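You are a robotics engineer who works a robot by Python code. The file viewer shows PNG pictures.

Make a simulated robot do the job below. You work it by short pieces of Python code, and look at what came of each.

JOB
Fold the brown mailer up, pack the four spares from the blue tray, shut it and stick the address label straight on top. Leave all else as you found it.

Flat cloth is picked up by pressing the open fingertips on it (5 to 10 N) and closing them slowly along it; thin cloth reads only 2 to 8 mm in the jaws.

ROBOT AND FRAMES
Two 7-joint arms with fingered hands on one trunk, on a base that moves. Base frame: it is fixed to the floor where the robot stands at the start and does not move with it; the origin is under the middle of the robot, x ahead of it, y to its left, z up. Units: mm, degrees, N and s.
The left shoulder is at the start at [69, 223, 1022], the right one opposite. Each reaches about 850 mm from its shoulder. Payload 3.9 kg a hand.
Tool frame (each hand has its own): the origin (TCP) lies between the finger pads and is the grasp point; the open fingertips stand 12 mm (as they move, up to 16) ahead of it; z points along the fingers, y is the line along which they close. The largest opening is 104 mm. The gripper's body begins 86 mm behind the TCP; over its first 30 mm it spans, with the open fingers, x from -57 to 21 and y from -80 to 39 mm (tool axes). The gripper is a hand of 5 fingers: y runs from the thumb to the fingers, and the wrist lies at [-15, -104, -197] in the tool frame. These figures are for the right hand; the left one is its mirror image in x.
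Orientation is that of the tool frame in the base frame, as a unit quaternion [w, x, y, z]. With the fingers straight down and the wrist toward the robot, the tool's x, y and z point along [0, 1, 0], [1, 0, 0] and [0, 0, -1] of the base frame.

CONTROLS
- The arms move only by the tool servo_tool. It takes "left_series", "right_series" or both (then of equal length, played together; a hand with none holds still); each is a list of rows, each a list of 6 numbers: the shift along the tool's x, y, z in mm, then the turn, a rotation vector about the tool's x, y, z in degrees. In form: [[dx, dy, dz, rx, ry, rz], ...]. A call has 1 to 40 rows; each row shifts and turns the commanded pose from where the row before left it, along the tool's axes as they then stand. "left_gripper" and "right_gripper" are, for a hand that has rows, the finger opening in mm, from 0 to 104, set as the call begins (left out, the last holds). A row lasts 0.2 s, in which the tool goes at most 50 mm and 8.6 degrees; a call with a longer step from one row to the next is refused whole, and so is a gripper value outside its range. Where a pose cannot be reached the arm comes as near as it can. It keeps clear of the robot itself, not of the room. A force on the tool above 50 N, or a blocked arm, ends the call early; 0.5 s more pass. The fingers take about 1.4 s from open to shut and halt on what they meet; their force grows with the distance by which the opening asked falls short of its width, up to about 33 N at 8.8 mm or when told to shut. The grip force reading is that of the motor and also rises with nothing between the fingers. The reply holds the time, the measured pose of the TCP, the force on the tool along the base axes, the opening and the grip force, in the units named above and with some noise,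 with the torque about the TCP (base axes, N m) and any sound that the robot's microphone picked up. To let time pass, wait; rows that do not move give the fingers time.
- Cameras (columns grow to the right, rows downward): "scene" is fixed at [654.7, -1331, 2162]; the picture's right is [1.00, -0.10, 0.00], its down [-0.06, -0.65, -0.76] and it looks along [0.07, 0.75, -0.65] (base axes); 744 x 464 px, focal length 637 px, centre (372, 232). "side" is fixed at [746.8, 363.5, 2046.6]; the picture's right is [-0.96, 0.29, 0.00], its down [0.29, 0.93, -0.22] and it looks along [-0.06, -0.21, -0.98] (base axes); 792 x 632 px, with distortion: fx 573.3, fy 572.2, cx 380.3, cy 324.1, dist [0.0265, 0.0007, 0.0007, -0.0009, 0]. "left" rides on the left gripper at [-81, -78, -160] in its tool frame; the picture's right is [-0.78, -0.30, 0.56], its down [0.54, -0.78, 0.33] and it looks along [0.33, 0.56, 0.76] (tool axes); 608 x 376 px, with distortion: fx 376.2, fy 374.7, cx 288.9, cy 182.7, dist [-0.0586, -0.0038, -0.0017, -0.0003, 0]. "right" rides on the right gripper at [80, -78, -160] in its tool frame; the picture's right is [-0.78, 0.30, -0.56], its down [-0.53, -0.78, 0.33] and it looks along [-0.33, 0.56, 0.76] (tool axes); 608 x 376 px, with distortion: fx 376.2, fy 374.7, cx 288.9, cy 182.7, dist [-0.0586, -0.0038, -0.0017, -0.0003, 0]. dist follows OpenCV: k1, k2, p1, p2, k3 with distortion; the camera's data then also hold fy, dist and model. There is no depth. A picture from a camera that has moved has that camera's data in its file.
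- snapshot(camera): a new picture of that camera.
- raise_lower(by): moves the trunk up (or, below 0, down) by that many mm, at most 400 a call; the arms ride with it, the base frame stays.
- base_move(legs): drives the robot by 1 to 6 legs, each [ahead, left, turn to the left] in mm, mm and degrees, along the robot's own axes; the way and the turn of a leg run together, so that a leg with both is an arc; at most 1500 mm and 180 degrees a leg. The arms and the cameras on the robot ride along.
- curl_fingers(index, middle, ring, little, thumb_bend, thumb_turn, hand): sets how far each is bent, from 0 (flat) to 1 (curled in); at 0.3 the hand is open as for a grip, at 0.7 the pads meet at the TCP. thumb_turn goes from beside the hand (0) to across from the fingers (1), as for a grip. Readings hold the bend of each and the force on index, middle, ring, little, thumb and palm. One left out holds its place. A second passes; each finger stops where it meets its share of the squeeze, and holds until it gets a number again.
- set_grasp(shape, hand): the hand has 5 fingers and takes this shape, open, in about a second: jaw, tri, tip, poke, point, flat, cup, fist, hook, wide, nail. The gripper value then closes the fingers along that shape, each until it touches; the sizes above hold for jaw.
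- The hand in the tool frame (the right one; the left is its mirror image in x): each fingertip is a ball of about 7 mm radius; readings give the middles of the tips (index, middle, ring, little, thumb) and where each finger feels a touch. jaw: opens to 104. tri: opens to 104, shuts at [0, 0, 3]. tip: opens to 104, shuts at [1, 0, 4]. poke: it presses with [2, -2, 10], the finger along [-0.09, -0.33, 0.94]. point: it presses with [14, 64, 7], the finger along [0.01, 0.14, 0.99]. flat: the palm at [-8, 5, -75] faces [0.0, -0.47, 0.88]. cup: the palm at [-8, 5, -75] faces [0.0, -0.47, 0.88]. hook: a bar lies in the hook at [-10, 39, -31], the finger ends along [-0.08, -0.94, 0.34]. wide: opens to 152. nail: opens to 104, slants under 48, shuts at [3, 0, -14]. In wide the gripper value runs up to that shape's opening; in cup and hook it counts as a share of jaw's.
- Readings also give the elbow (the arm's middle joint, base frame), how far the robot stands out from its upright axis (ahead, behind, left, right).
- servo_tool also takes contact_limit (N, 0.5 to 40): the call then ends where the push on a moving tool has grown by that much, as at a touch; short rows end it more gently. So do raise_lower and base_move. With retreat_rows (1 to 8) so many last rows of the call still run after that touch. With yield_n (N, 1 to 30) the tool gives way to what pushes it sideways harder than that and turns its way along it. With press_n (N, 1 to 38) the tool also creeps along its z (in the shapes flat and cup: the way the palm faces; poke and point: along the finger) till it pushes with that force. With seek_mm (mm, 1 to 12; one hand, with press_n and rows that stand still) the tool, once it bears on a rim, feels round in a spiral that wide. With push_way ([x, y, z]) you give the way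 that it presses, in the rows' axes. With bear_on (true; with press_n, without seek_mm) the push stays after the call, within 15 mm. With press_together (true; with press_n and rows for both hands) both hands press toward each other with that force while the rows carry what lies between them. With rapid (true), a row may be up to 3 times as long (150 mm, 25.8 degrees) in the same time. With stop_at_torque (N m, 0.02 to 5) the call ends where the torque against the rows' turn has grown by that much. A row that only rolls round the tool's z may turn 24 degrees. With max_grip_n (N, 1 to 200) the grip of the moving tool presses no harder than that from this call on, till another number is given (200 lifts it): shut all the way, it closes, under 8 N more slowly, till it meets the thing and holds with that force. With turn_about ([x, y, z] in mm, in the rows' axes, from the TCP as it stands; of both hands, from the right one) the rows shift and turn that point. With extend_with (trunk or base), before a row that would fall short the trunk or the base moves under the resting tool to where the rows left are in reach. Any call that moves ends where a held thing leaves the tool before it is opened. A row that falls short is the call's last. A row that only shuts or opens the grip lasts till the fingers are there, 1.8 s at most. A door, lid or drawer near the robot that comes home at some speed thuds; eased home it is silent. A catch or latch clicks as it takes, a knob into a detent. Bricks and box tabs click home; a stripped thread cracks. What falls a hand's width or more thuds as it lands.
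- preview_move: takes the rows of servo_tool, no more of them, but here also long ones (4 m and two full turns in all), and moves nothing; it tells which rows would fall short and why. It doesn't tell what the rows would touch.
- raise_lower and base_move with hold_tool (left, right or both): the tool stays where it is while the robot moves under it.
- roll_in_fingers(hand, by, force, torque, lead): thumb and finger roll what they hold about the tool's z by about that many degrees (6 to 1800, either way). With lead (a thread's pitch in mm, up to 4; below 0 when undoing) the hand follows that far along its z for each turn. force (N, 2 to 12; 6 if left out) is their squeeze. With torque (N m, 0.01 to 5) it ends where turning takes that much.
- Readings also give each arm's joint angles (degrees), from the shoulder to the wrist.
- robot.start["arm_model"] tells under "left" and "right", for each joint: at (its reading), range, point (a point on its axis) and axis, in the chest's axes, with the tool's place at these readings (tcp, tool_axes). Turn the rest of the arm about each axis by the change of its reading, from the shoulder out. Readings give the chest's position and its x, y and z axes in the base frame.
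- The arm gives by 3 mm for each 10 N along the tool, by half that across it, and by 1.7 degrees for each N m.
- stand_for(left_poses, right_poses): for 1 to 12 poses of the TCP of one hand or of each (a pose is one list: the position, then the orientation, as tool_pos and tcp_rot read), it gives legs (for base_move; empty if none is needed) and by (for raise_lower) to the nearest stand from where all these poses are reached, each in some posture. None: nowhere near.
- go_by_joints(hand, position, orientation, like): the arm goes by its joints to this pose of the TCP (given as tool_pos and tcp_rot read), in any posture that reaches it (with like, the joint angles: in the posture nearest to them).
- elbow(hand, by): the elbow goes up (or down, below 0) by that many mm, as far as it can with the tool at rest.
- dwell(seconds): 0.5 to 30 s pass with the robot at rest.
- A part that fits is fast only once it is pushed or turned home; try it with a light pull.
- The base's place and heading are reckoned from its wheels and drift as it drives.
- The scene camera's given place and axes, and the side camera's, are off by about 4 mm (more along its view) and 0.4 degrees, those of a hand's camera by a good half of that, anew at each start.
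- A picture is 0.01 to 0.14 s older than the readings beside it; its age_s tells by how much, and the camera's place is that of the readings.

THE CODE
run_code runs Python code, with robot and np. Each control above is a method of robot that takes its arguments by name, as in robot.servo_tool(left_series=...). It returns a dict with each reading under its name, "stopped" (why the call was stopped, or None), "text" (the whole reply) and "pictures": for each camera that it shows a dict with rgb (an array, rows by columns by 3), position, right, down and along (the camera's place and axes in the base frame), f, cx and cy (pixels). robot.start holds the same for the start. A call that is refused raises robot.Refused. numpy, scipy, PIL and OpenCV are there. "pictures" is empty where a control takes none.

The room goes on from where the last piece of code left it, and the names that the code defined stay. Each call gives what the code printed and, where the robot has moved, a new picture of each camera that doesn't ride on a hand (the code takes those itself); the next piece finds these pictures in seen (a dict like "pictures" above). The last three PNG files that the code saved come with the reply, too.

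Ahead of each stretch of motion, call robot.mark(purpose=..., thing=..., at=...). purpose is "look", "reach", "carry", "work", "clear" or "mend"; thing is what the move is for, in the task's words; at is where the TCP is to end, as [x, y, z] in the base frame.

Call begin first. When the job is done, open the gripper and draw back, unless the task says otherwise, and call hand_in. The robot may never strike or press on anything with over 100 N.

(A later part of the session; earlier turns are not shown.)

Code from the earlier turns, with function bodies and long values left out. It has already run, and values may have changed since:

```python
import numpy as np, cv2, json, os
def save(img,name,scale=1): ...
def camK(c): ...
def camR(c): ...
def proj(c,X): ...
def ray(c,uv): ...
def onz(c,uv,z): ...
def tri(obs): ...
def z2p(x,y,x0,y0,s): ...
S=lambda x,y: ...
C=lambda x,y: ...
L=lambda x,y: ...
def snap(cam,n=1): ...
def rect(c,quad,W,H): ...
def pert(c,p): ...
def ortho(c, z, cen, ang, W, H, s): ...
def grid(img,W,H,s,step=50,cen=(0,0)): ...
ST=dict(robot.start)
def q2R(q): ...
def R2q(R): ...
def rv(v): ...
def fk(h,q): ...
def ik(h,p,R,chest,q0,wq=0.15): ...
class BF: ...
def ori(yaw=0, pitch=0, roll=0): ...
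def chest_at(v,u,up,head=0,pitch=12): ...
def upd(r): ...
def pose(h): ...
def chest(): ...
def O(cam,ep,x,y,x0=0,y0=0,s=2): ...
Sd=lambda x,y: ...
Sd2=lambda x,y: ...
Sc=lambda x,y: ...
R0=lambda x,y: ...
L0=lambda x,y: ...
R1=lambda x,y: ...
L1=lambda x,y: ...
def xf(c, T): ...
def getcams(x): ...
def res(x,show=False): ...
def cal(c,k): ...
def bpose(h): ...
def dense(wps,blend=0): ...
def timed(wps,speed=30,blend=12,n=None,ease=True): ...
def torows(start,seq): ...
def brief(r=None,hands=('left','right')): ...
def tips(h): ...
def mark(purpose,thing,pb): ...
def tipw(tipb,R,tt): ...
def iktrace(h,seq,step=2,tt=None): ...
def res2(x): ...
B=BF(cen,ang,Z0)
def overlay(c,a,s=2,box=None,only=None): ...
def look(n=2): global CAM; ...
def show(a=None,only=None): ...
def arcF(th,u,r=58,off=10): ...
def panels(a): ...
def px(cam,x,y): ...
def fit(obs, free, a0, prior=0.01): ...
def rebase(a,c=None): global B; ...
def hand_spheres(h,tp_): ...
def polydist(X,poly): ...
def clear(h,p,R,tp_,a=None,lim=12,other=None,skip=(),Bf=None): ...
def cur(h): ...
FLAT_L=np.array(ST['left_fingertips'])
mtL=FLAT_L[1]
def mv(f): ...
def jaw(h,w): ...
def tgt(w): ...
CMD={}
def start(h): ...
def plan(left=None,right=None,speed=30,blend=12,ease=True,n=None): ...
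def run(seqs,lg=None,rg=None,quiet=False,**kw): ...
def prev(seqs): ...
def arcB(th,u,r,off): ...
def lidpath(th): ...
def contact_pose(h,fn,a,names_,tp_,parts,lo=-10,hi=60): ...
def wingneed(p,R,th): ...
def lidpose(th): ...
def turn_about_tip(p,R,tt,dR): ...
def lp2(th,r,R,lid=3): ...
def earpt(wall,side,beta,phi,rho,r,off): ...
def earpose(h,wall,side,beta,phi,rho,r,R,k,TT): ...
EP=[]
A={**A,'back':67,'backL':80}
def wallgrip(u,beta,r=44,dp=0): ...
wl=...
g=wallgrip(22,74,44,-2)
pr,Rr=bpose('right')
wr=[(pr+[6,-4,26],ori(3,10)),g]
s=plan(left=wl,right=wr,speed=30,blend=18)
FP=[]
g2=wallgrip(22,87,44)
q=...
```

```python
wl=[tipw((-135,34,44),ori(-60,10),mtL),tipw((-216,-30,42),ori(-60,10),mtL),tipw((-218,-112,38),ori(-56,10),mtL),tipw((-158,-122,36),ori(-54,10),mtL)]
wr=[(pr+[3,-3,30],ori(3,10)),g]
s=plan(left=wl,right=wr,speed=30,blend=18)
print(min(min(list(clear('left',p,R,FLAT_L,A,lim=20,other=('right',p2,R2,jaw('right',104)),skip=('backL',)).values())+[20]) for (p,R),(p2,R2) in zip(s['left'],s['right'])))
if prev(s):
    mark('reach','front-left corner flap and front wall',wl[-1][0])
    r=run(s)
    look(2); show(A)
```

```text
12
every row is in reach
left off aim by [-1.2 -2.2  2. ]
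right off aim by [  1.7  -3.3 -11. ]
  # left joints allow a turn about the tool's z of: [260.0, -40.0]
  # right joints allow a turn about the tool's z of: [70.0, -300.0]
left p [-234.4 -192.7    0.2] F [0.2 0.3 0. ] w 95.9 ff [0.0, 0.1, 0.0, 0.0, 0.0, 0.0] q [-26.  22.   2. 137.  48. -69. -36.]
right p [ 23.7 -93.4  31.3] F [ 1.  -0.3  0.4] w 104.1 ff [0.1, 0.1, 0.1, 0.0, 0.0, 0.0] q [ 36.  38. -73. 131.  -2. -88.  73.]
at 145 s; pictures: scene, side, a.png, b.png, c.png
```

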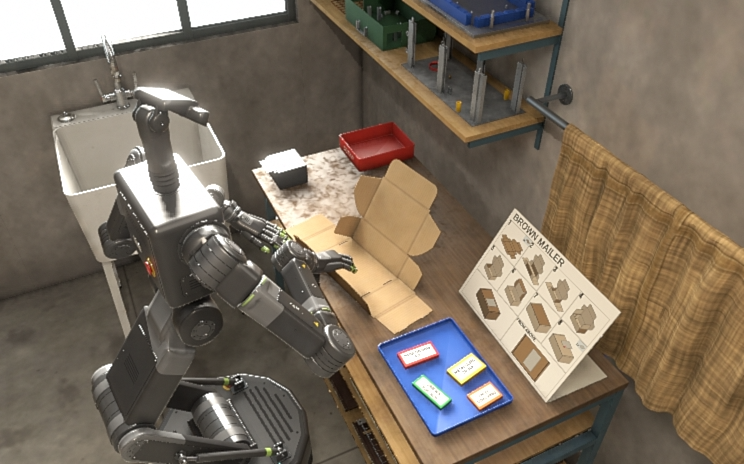

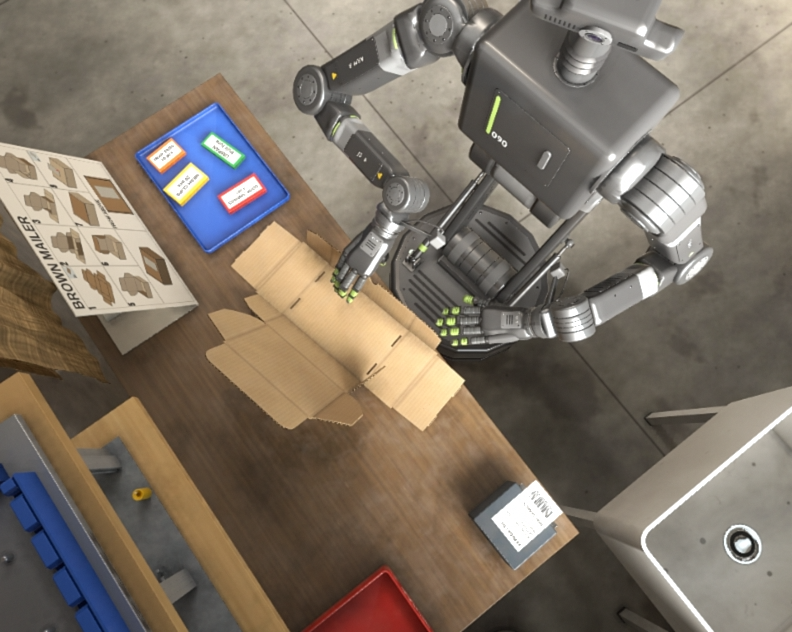

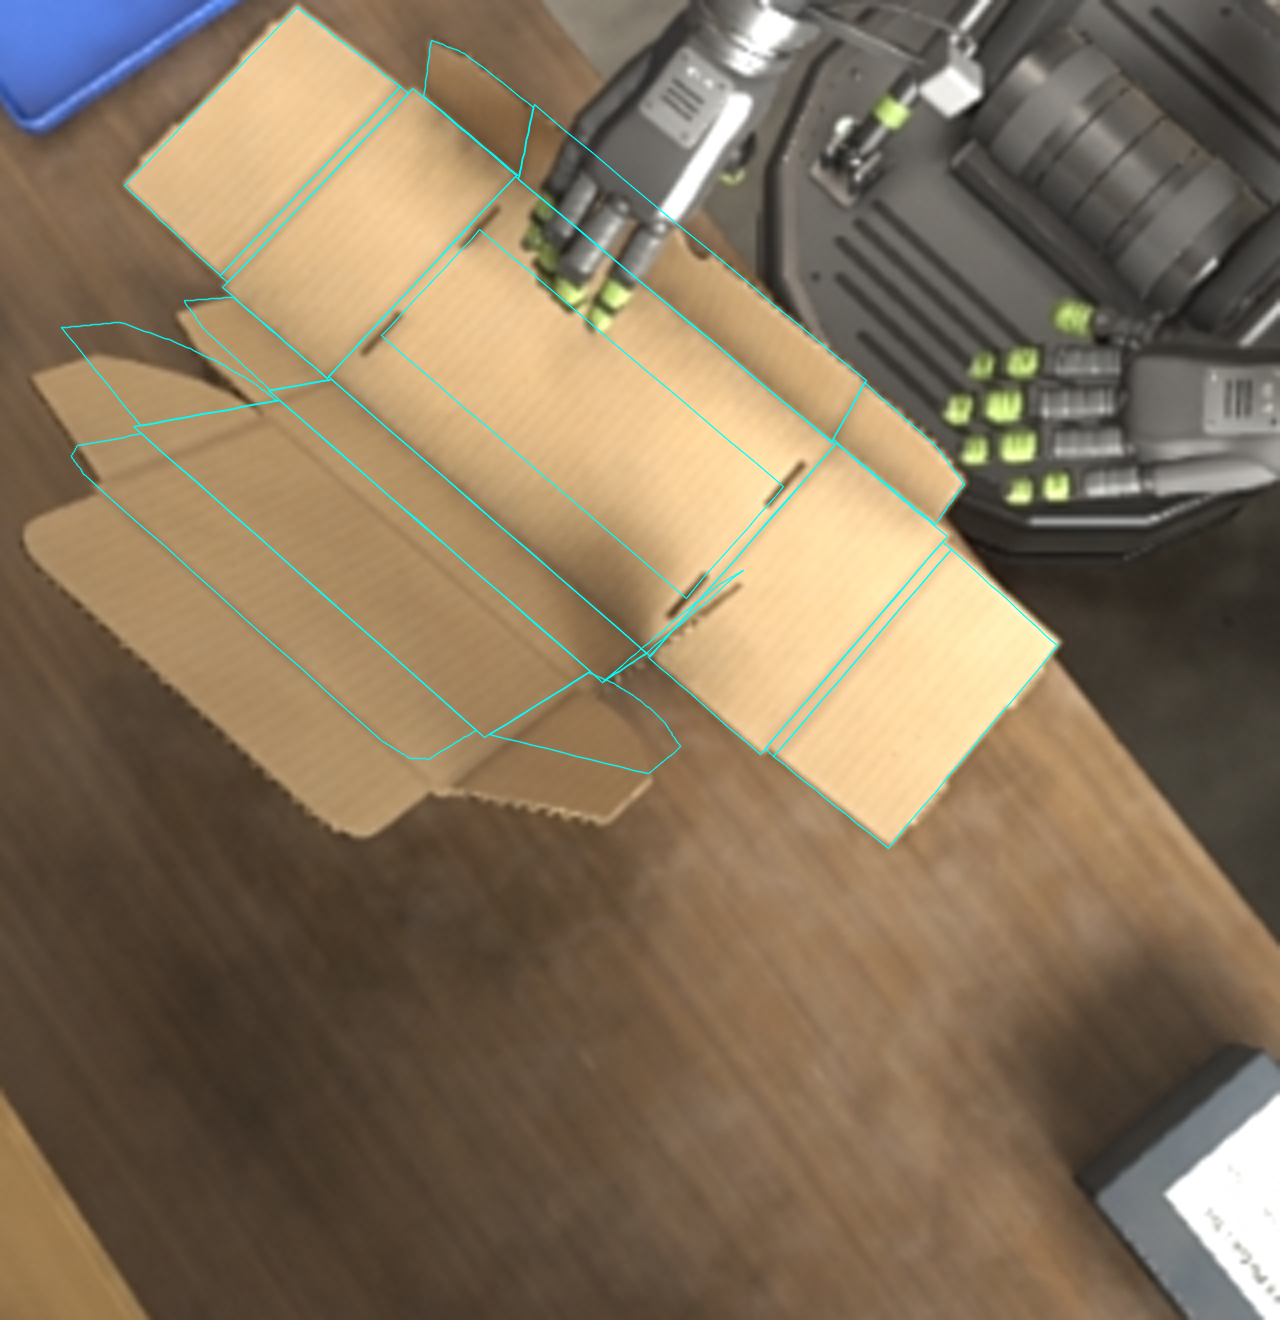

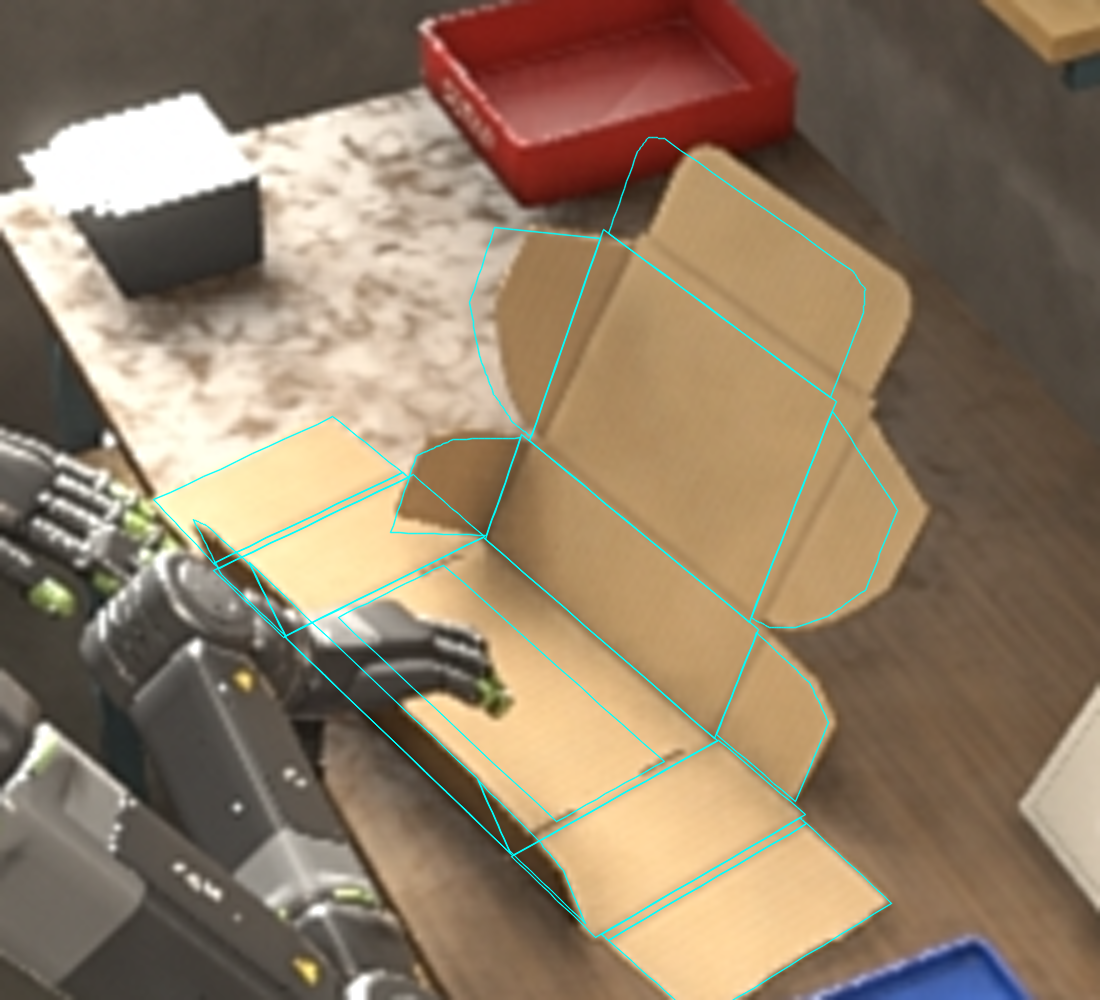

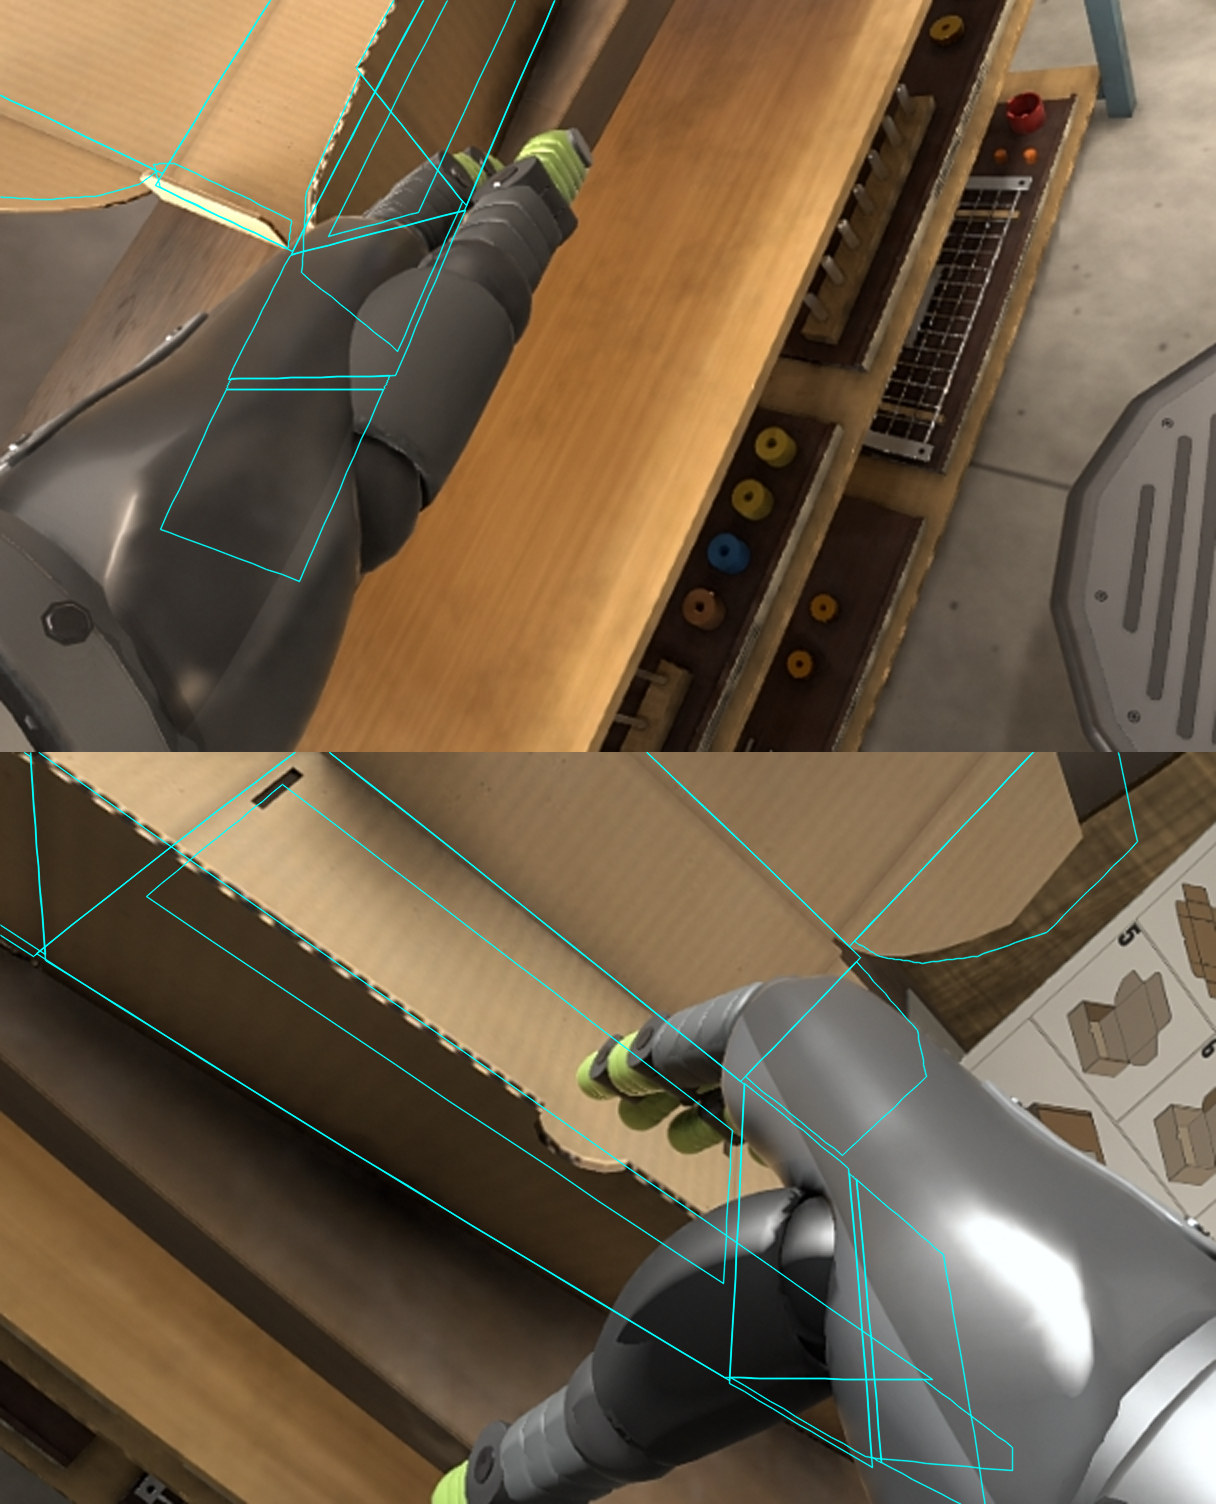

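```python
obs=[('side','lid',2,96,483),('side','wingR',5,33,378),('side','lid',3,432,795),('side','wingL',5,607,823),('side','wingL',4,652,778),('side','inR',1,296,6),('side','inR',2,124,184),('side','inL',1,1057,645),('side','inL',2,889,847),
('side','backR',2,178,313),('scene','backL',1,397,513),('scene','backL',2,416,455),('scene','wingR',5,930,512),('scene','wingL',5,524,234),('side','frontL',2,962,482),('right','wingR',4,1012,923),('right','wingR',5,1081,833),('side','backL',1,740,584)]
A=fit(obs,['du','dv','yaw','back','lid','wingL','backL','front'],A); show(A)
```

```text
{'front': 74.6, 'du': -0.8, 'dv': -0.9, 'yaw': -0.1, 'back': 58.1, 'lid': -1.1, 'frontL': 0, 'frontR': 0, 'rx': 0, 'dz': 0, 'wingL': 24.2, 'backL': 76.6}
res [1.5 1.1 2.2 0.4 0.2 0.5 0.4 0.6 0.3 0.5 1.  4.4 0.6 2.3 0.7 0.7 2.4 1.1]
at 145 s; pictures: a.png, b.png, c.png
```

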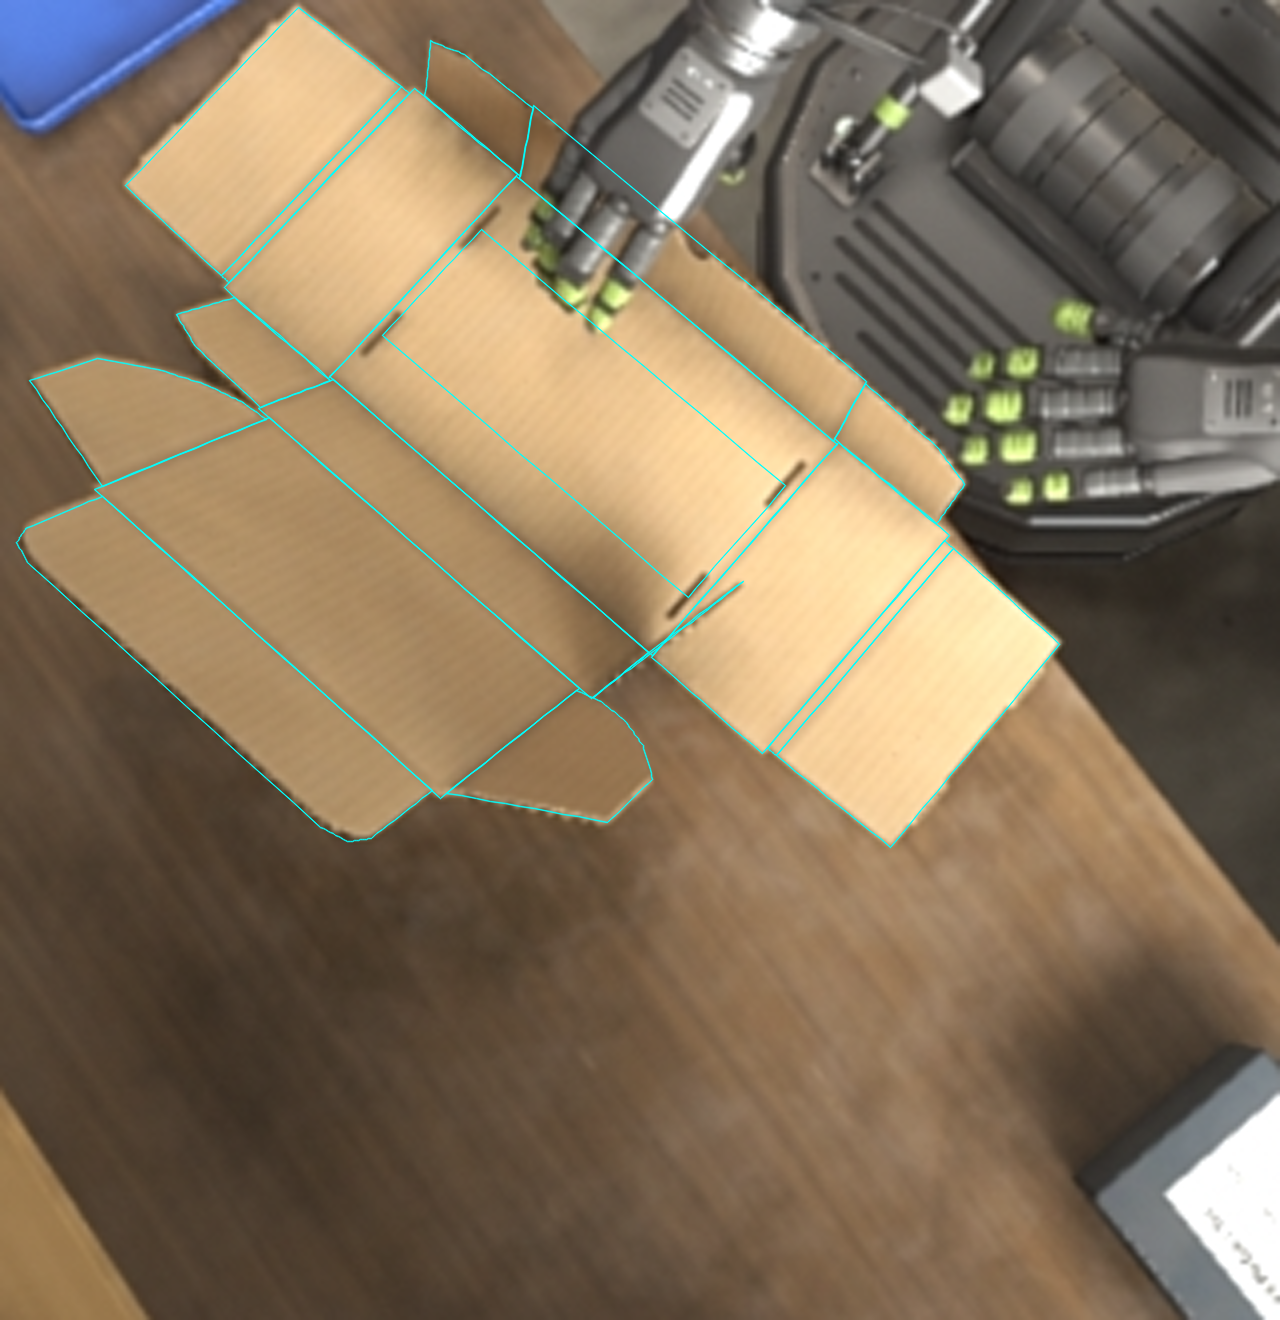

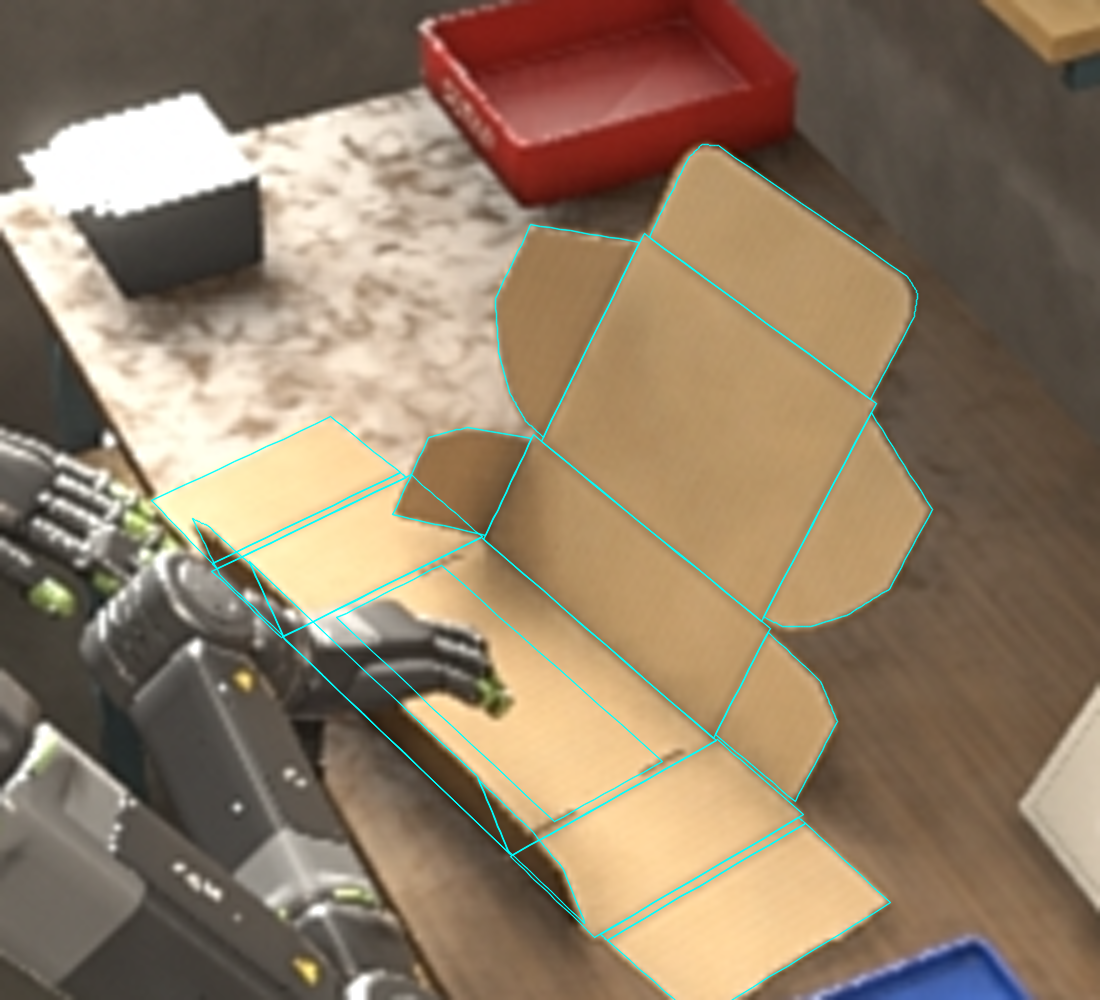

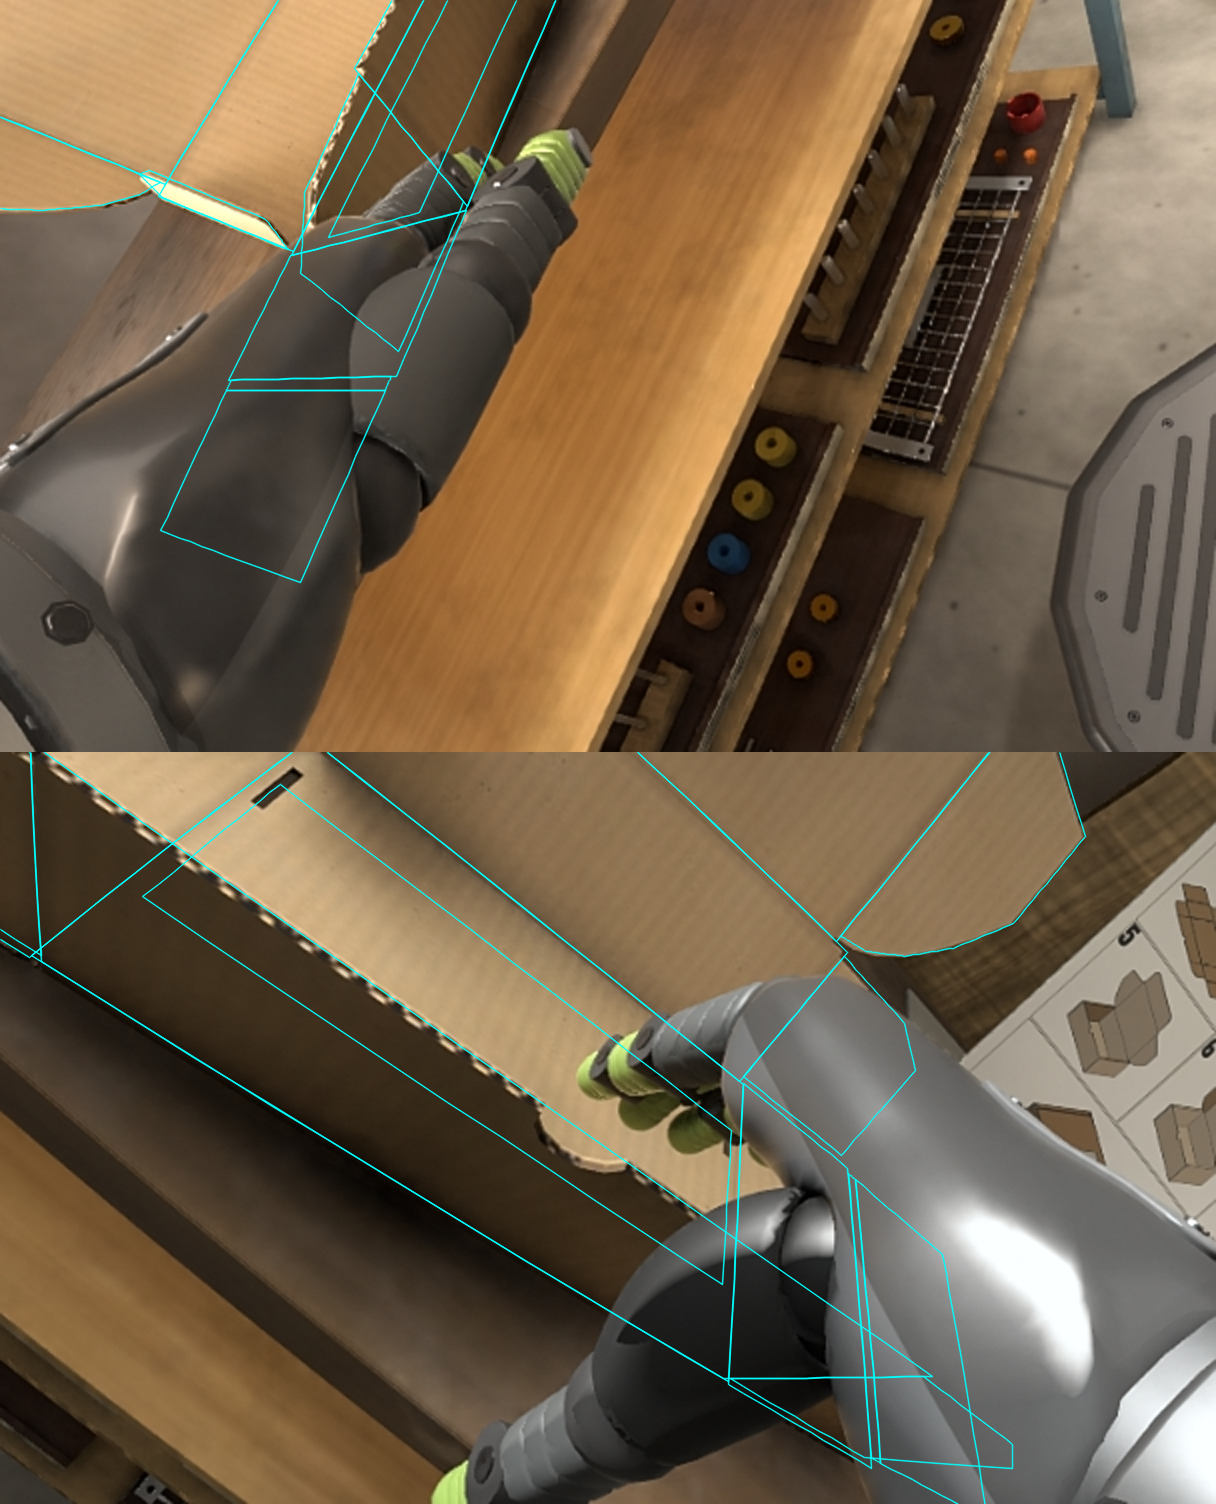

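```python
A=rebase(A)
g=wallgrip(24,74.6,44,-2)
s=plan(right=[g],n=5); s['right']+=[g]*3
mark('reach','front wall',g[0])
r=run(s,rg=0,max_grip_n=26)
print(tips('right').round(1))
```

```text
frame [735.3  81.4 823.7] 32.6
  # left_mean force: [0.06, -0.23, -0.16]
  # right_mean force: [-0.02, -0.1, -0.27]
  # right joints allow a turn about the tool's z of: [60.0, -310.0]
right p [ 22.2 -88.8  42.6] F [-0.2 -0.3  0.4] w 42.9 ff [0.0, 0.0, 0.0, 0.0, 0.0, 0.0] q [ 36.  37. -73. 131.  -4. -89.  74.]
[[  15.3  -61.1   44.8]
 [  33.   -60.4   45.1]
 [  50.   -57.9   50.5]
 [  64.   -67.    60. ]
 [  22.4 -116.1   32.5]]
at 147 s; pictures: scene, side
```

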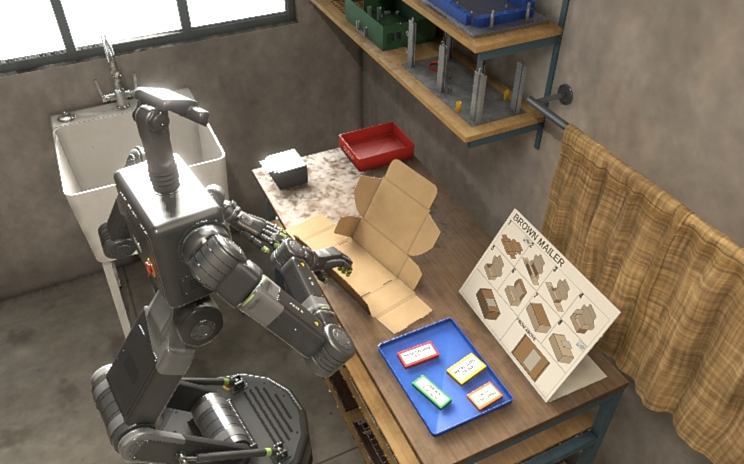

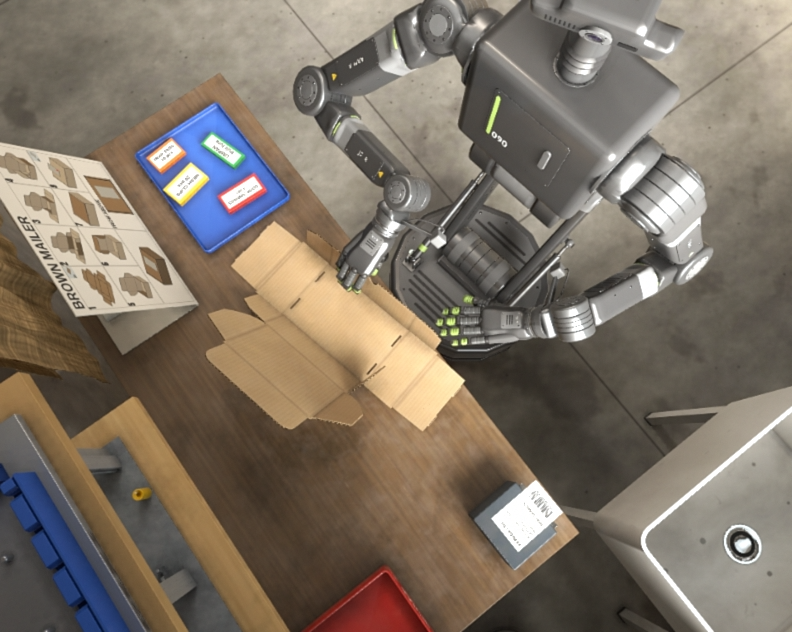

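```python
r=upd(robot.servo_tool(right_series=[[0]*6],right_gripper=0)); brief(r,['right'])
print(tips('right').round(1), ST['right_grip_force'] if 'right_grip_force' in ST else [k for k in ST if 'grip' in k])
look(2); show(A)
```

```text
# left_mean force: [-0.25, -0.41, 0.21]
  # right_mean force: [0.09, 0.24, 0.38]
  # right_touch: [[6.0, -1.9, 3.8], [-9.7, -3.8, 2.7], [-26.8, -2.6, 0.9], -, [-0.3, -5.7, 1.3]]
  # right joints allow a turn about the tool's z of: [60.0, -310.0]
right p [ 22.  -88.7  42.8] F [-0.1  0.1  0.6] w 0.1 ff [15.9, 4.5, 5.2, 0.1, 24.5, 0.0] q [ 36.  37. -73. 132.  -4. -89.  74.]
[[ 16.1 -85.8  39.4]
 [ 31.6 -86.9  40.5]
 [ 50.1 -86.7  42. ]
 [ 64.9 -89.6  55.2]
 [ 22.  -97.3  37.6]] ['left_gripper_width', 'right_gripper_width']
at 149 s; pictures: scene, side, a.png, b.png, c.png
```

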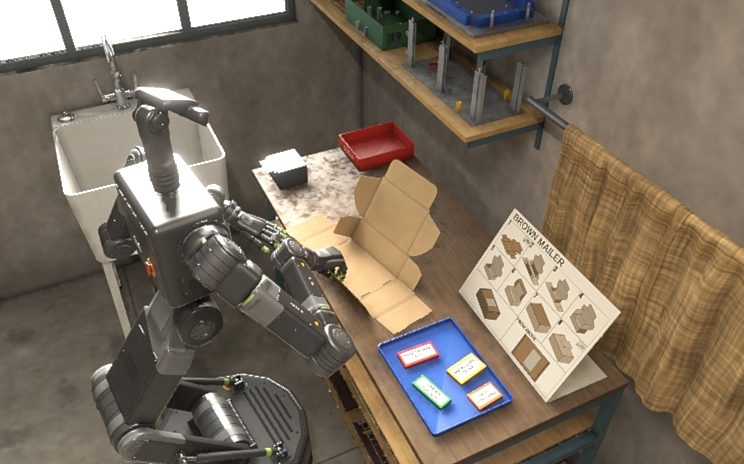

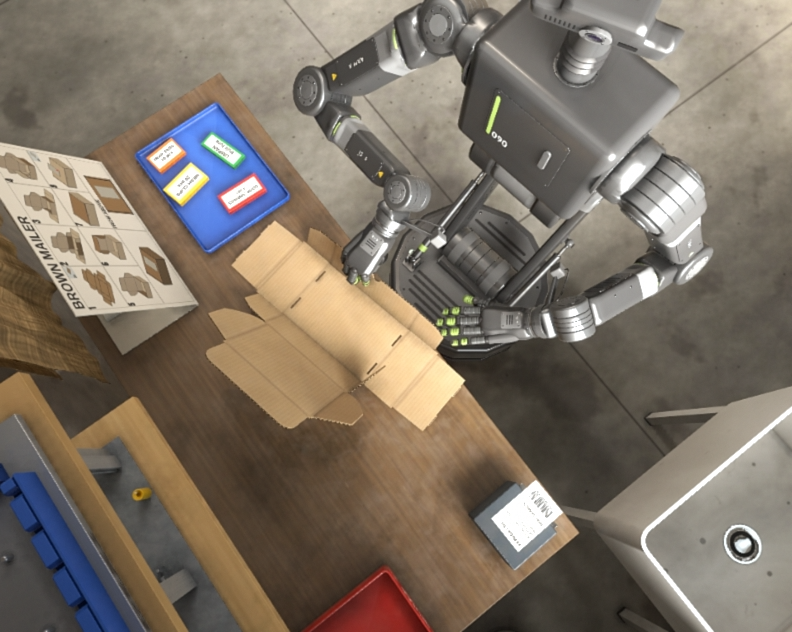

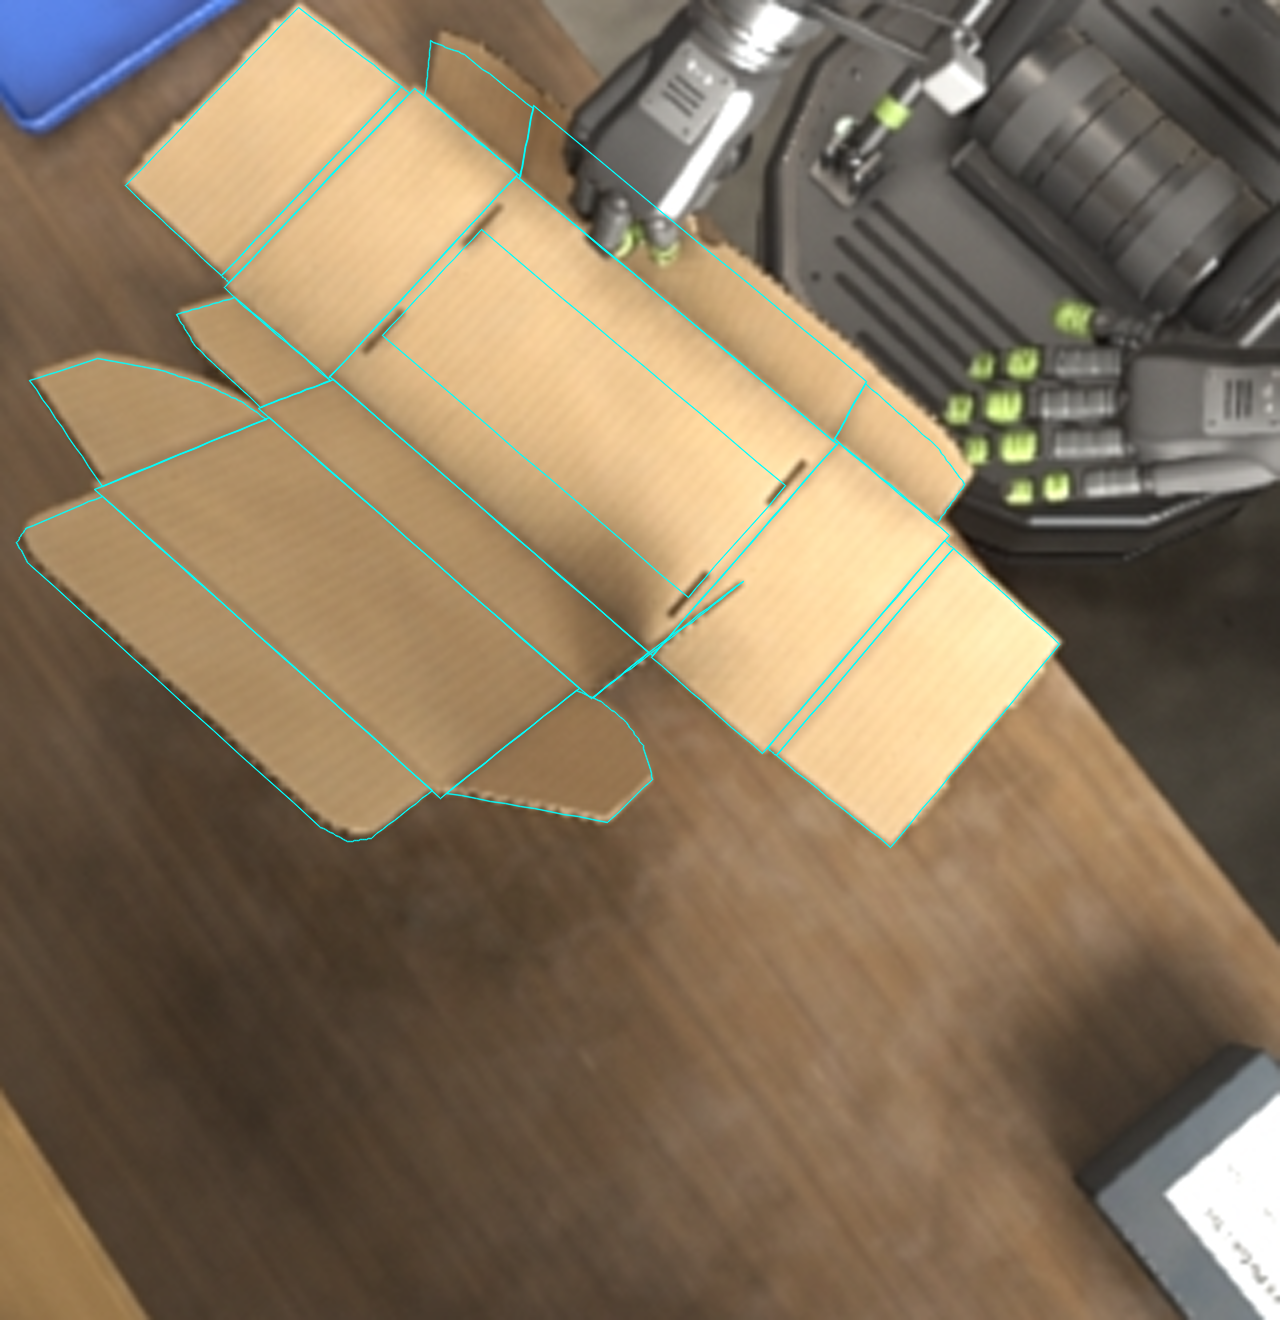

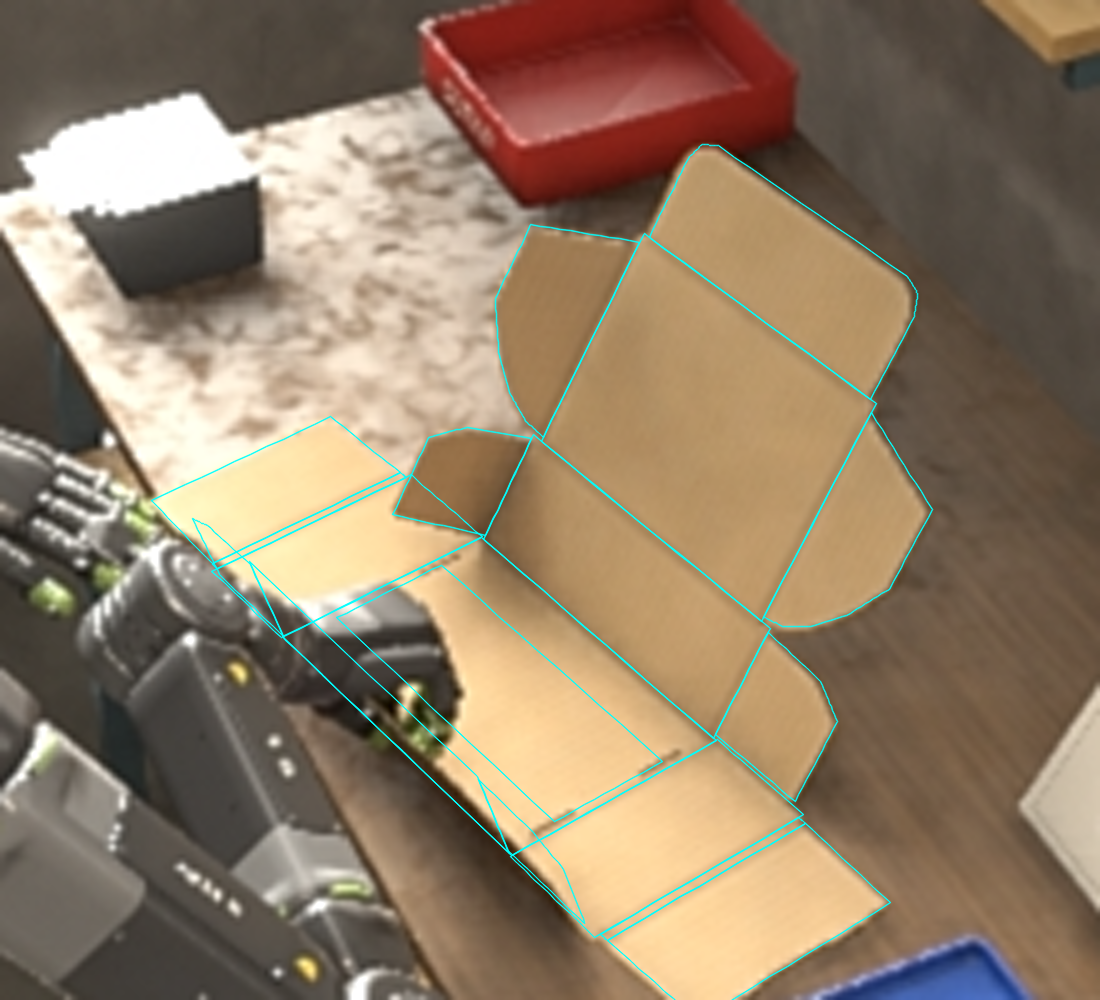

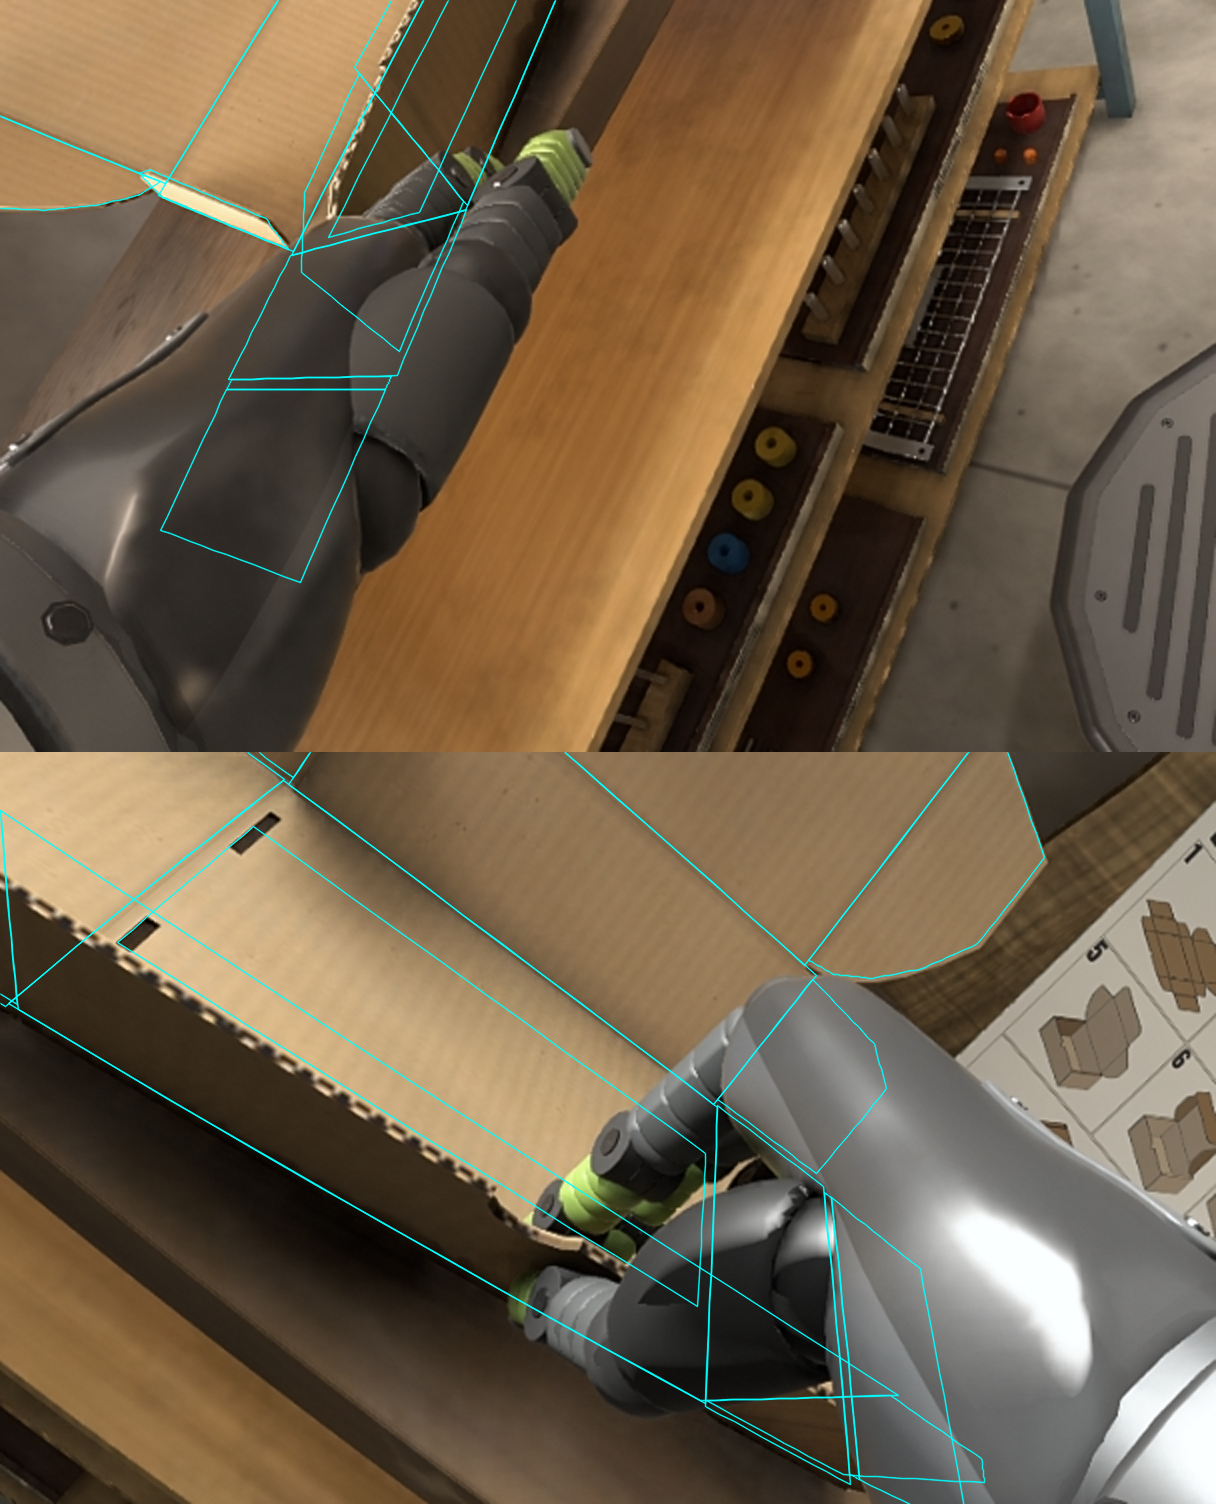

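```python
A=fit([('side','frontL',2,974,470),('side','frontR',2,441,33),('side','inR',1,298,4),('side','inR',2,126,182),('side','inL',1,1060,643),('side','inL',2,890,845)],['du','dv','yaw','front'],A)
A=rebase(A)
def about(p,R,c,dR,dt=(0,0,0)):
    c=np.array(c,float); return c+dR@(p-c)+np.array(dt,float),dR@R
pr,Rr=bpose('right'); d=87-A['front']
FP=[]
for phi,yaw,k,rho,r in((5,-54,1,42,34),(30,-56,1,46,34),(60,-64,1,56,34),(90,-80,0,44,34),(120,-95,0,52,34),(150,-104,0,55,34)):
    a={**A,'front':87,'frontL':phi}
    (p,R),off=contact_pose('left',lambda off:tipw(earpt('front','L',87,phi,rho,r,off),ori(yaw,10),FLAT_L[k]),a,['frontL'],FLAT_L,['index','middle','ring','little','thumb'],lo=0,hi=50); FP.append((p,R))
sl=plan(left=FP,speed=17,blend=8)['left']
sl=[start('left')]*3+sl
n=len(sl)
sr=[about(pr,Rr,[0,-77,0],rv([-d*np.clip((i-0.5)/4,0,1),0,0]),[0,0,-3.2*min(1,(i+1)/2)]) for i in range(n)]
s={'left':sl,'right':sr}
if prev(s):
    mark('work','front-left corner flap',FP[-1][0])
    r=run(s)
    look(2); A={**A,'front':87,'frontL':148,'backL':100}; show(A)
```

```text
{'front': 66.8, 'du': 0.6, 'dv': -1.1, 'yaw': -0.0, 'back': 58.1, 'lid': -1.1, 'frontL': 0, 'frontR': 0, 'rx': 0, 'dz': 0, 'wingL': 24.2, 'backL': 76.6}
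res [0.5 0.7 0.2 0.3 0.2 0.1]
frame [734.7  80.3 823.7] 32.6
every row is in reach
left off aim by [-0.   3.2 -1.5]
right off aim by [0.6 0.8 4. ]
  # left_touch: [[-17.5, 103.7, -26.2], -, -, [58.6, 70.9, -36.5], [-48.0, 63.0, -47.3]]
  # right_touch: [[7.4, -0.9, 5.1], [-10.8, -2.1, 4.4], [-27.4, -4.2, -0.2], -, [0.0, -5.1, 2.1]]
  # left joints allow a turn about the tool's z of: [120.0, -120.0]
  # right joints allow a turn about the tool's z of: [30.0, -230.0]
left p [-156.2   -6.6   -7.5] F [-0.9  1.3  0.9] w 95.9 ff [0.7, 0.0, 0.0, 0.7, 1.3, 0.0] q [ 33.  18. -23.  79.  74. -92. -75.]
right p [ 22.  -71.4  44.6] F [ 1.1 -0.6  6. ] w 0.1 ff [18.2, 4.6, 3.3, 0.1, 26.6, 0.0] q [ 44.  33. -64. 122.  27. -94.  66.]
at 154 s; pictures: scene, side, a.png, b.png, c.png
```

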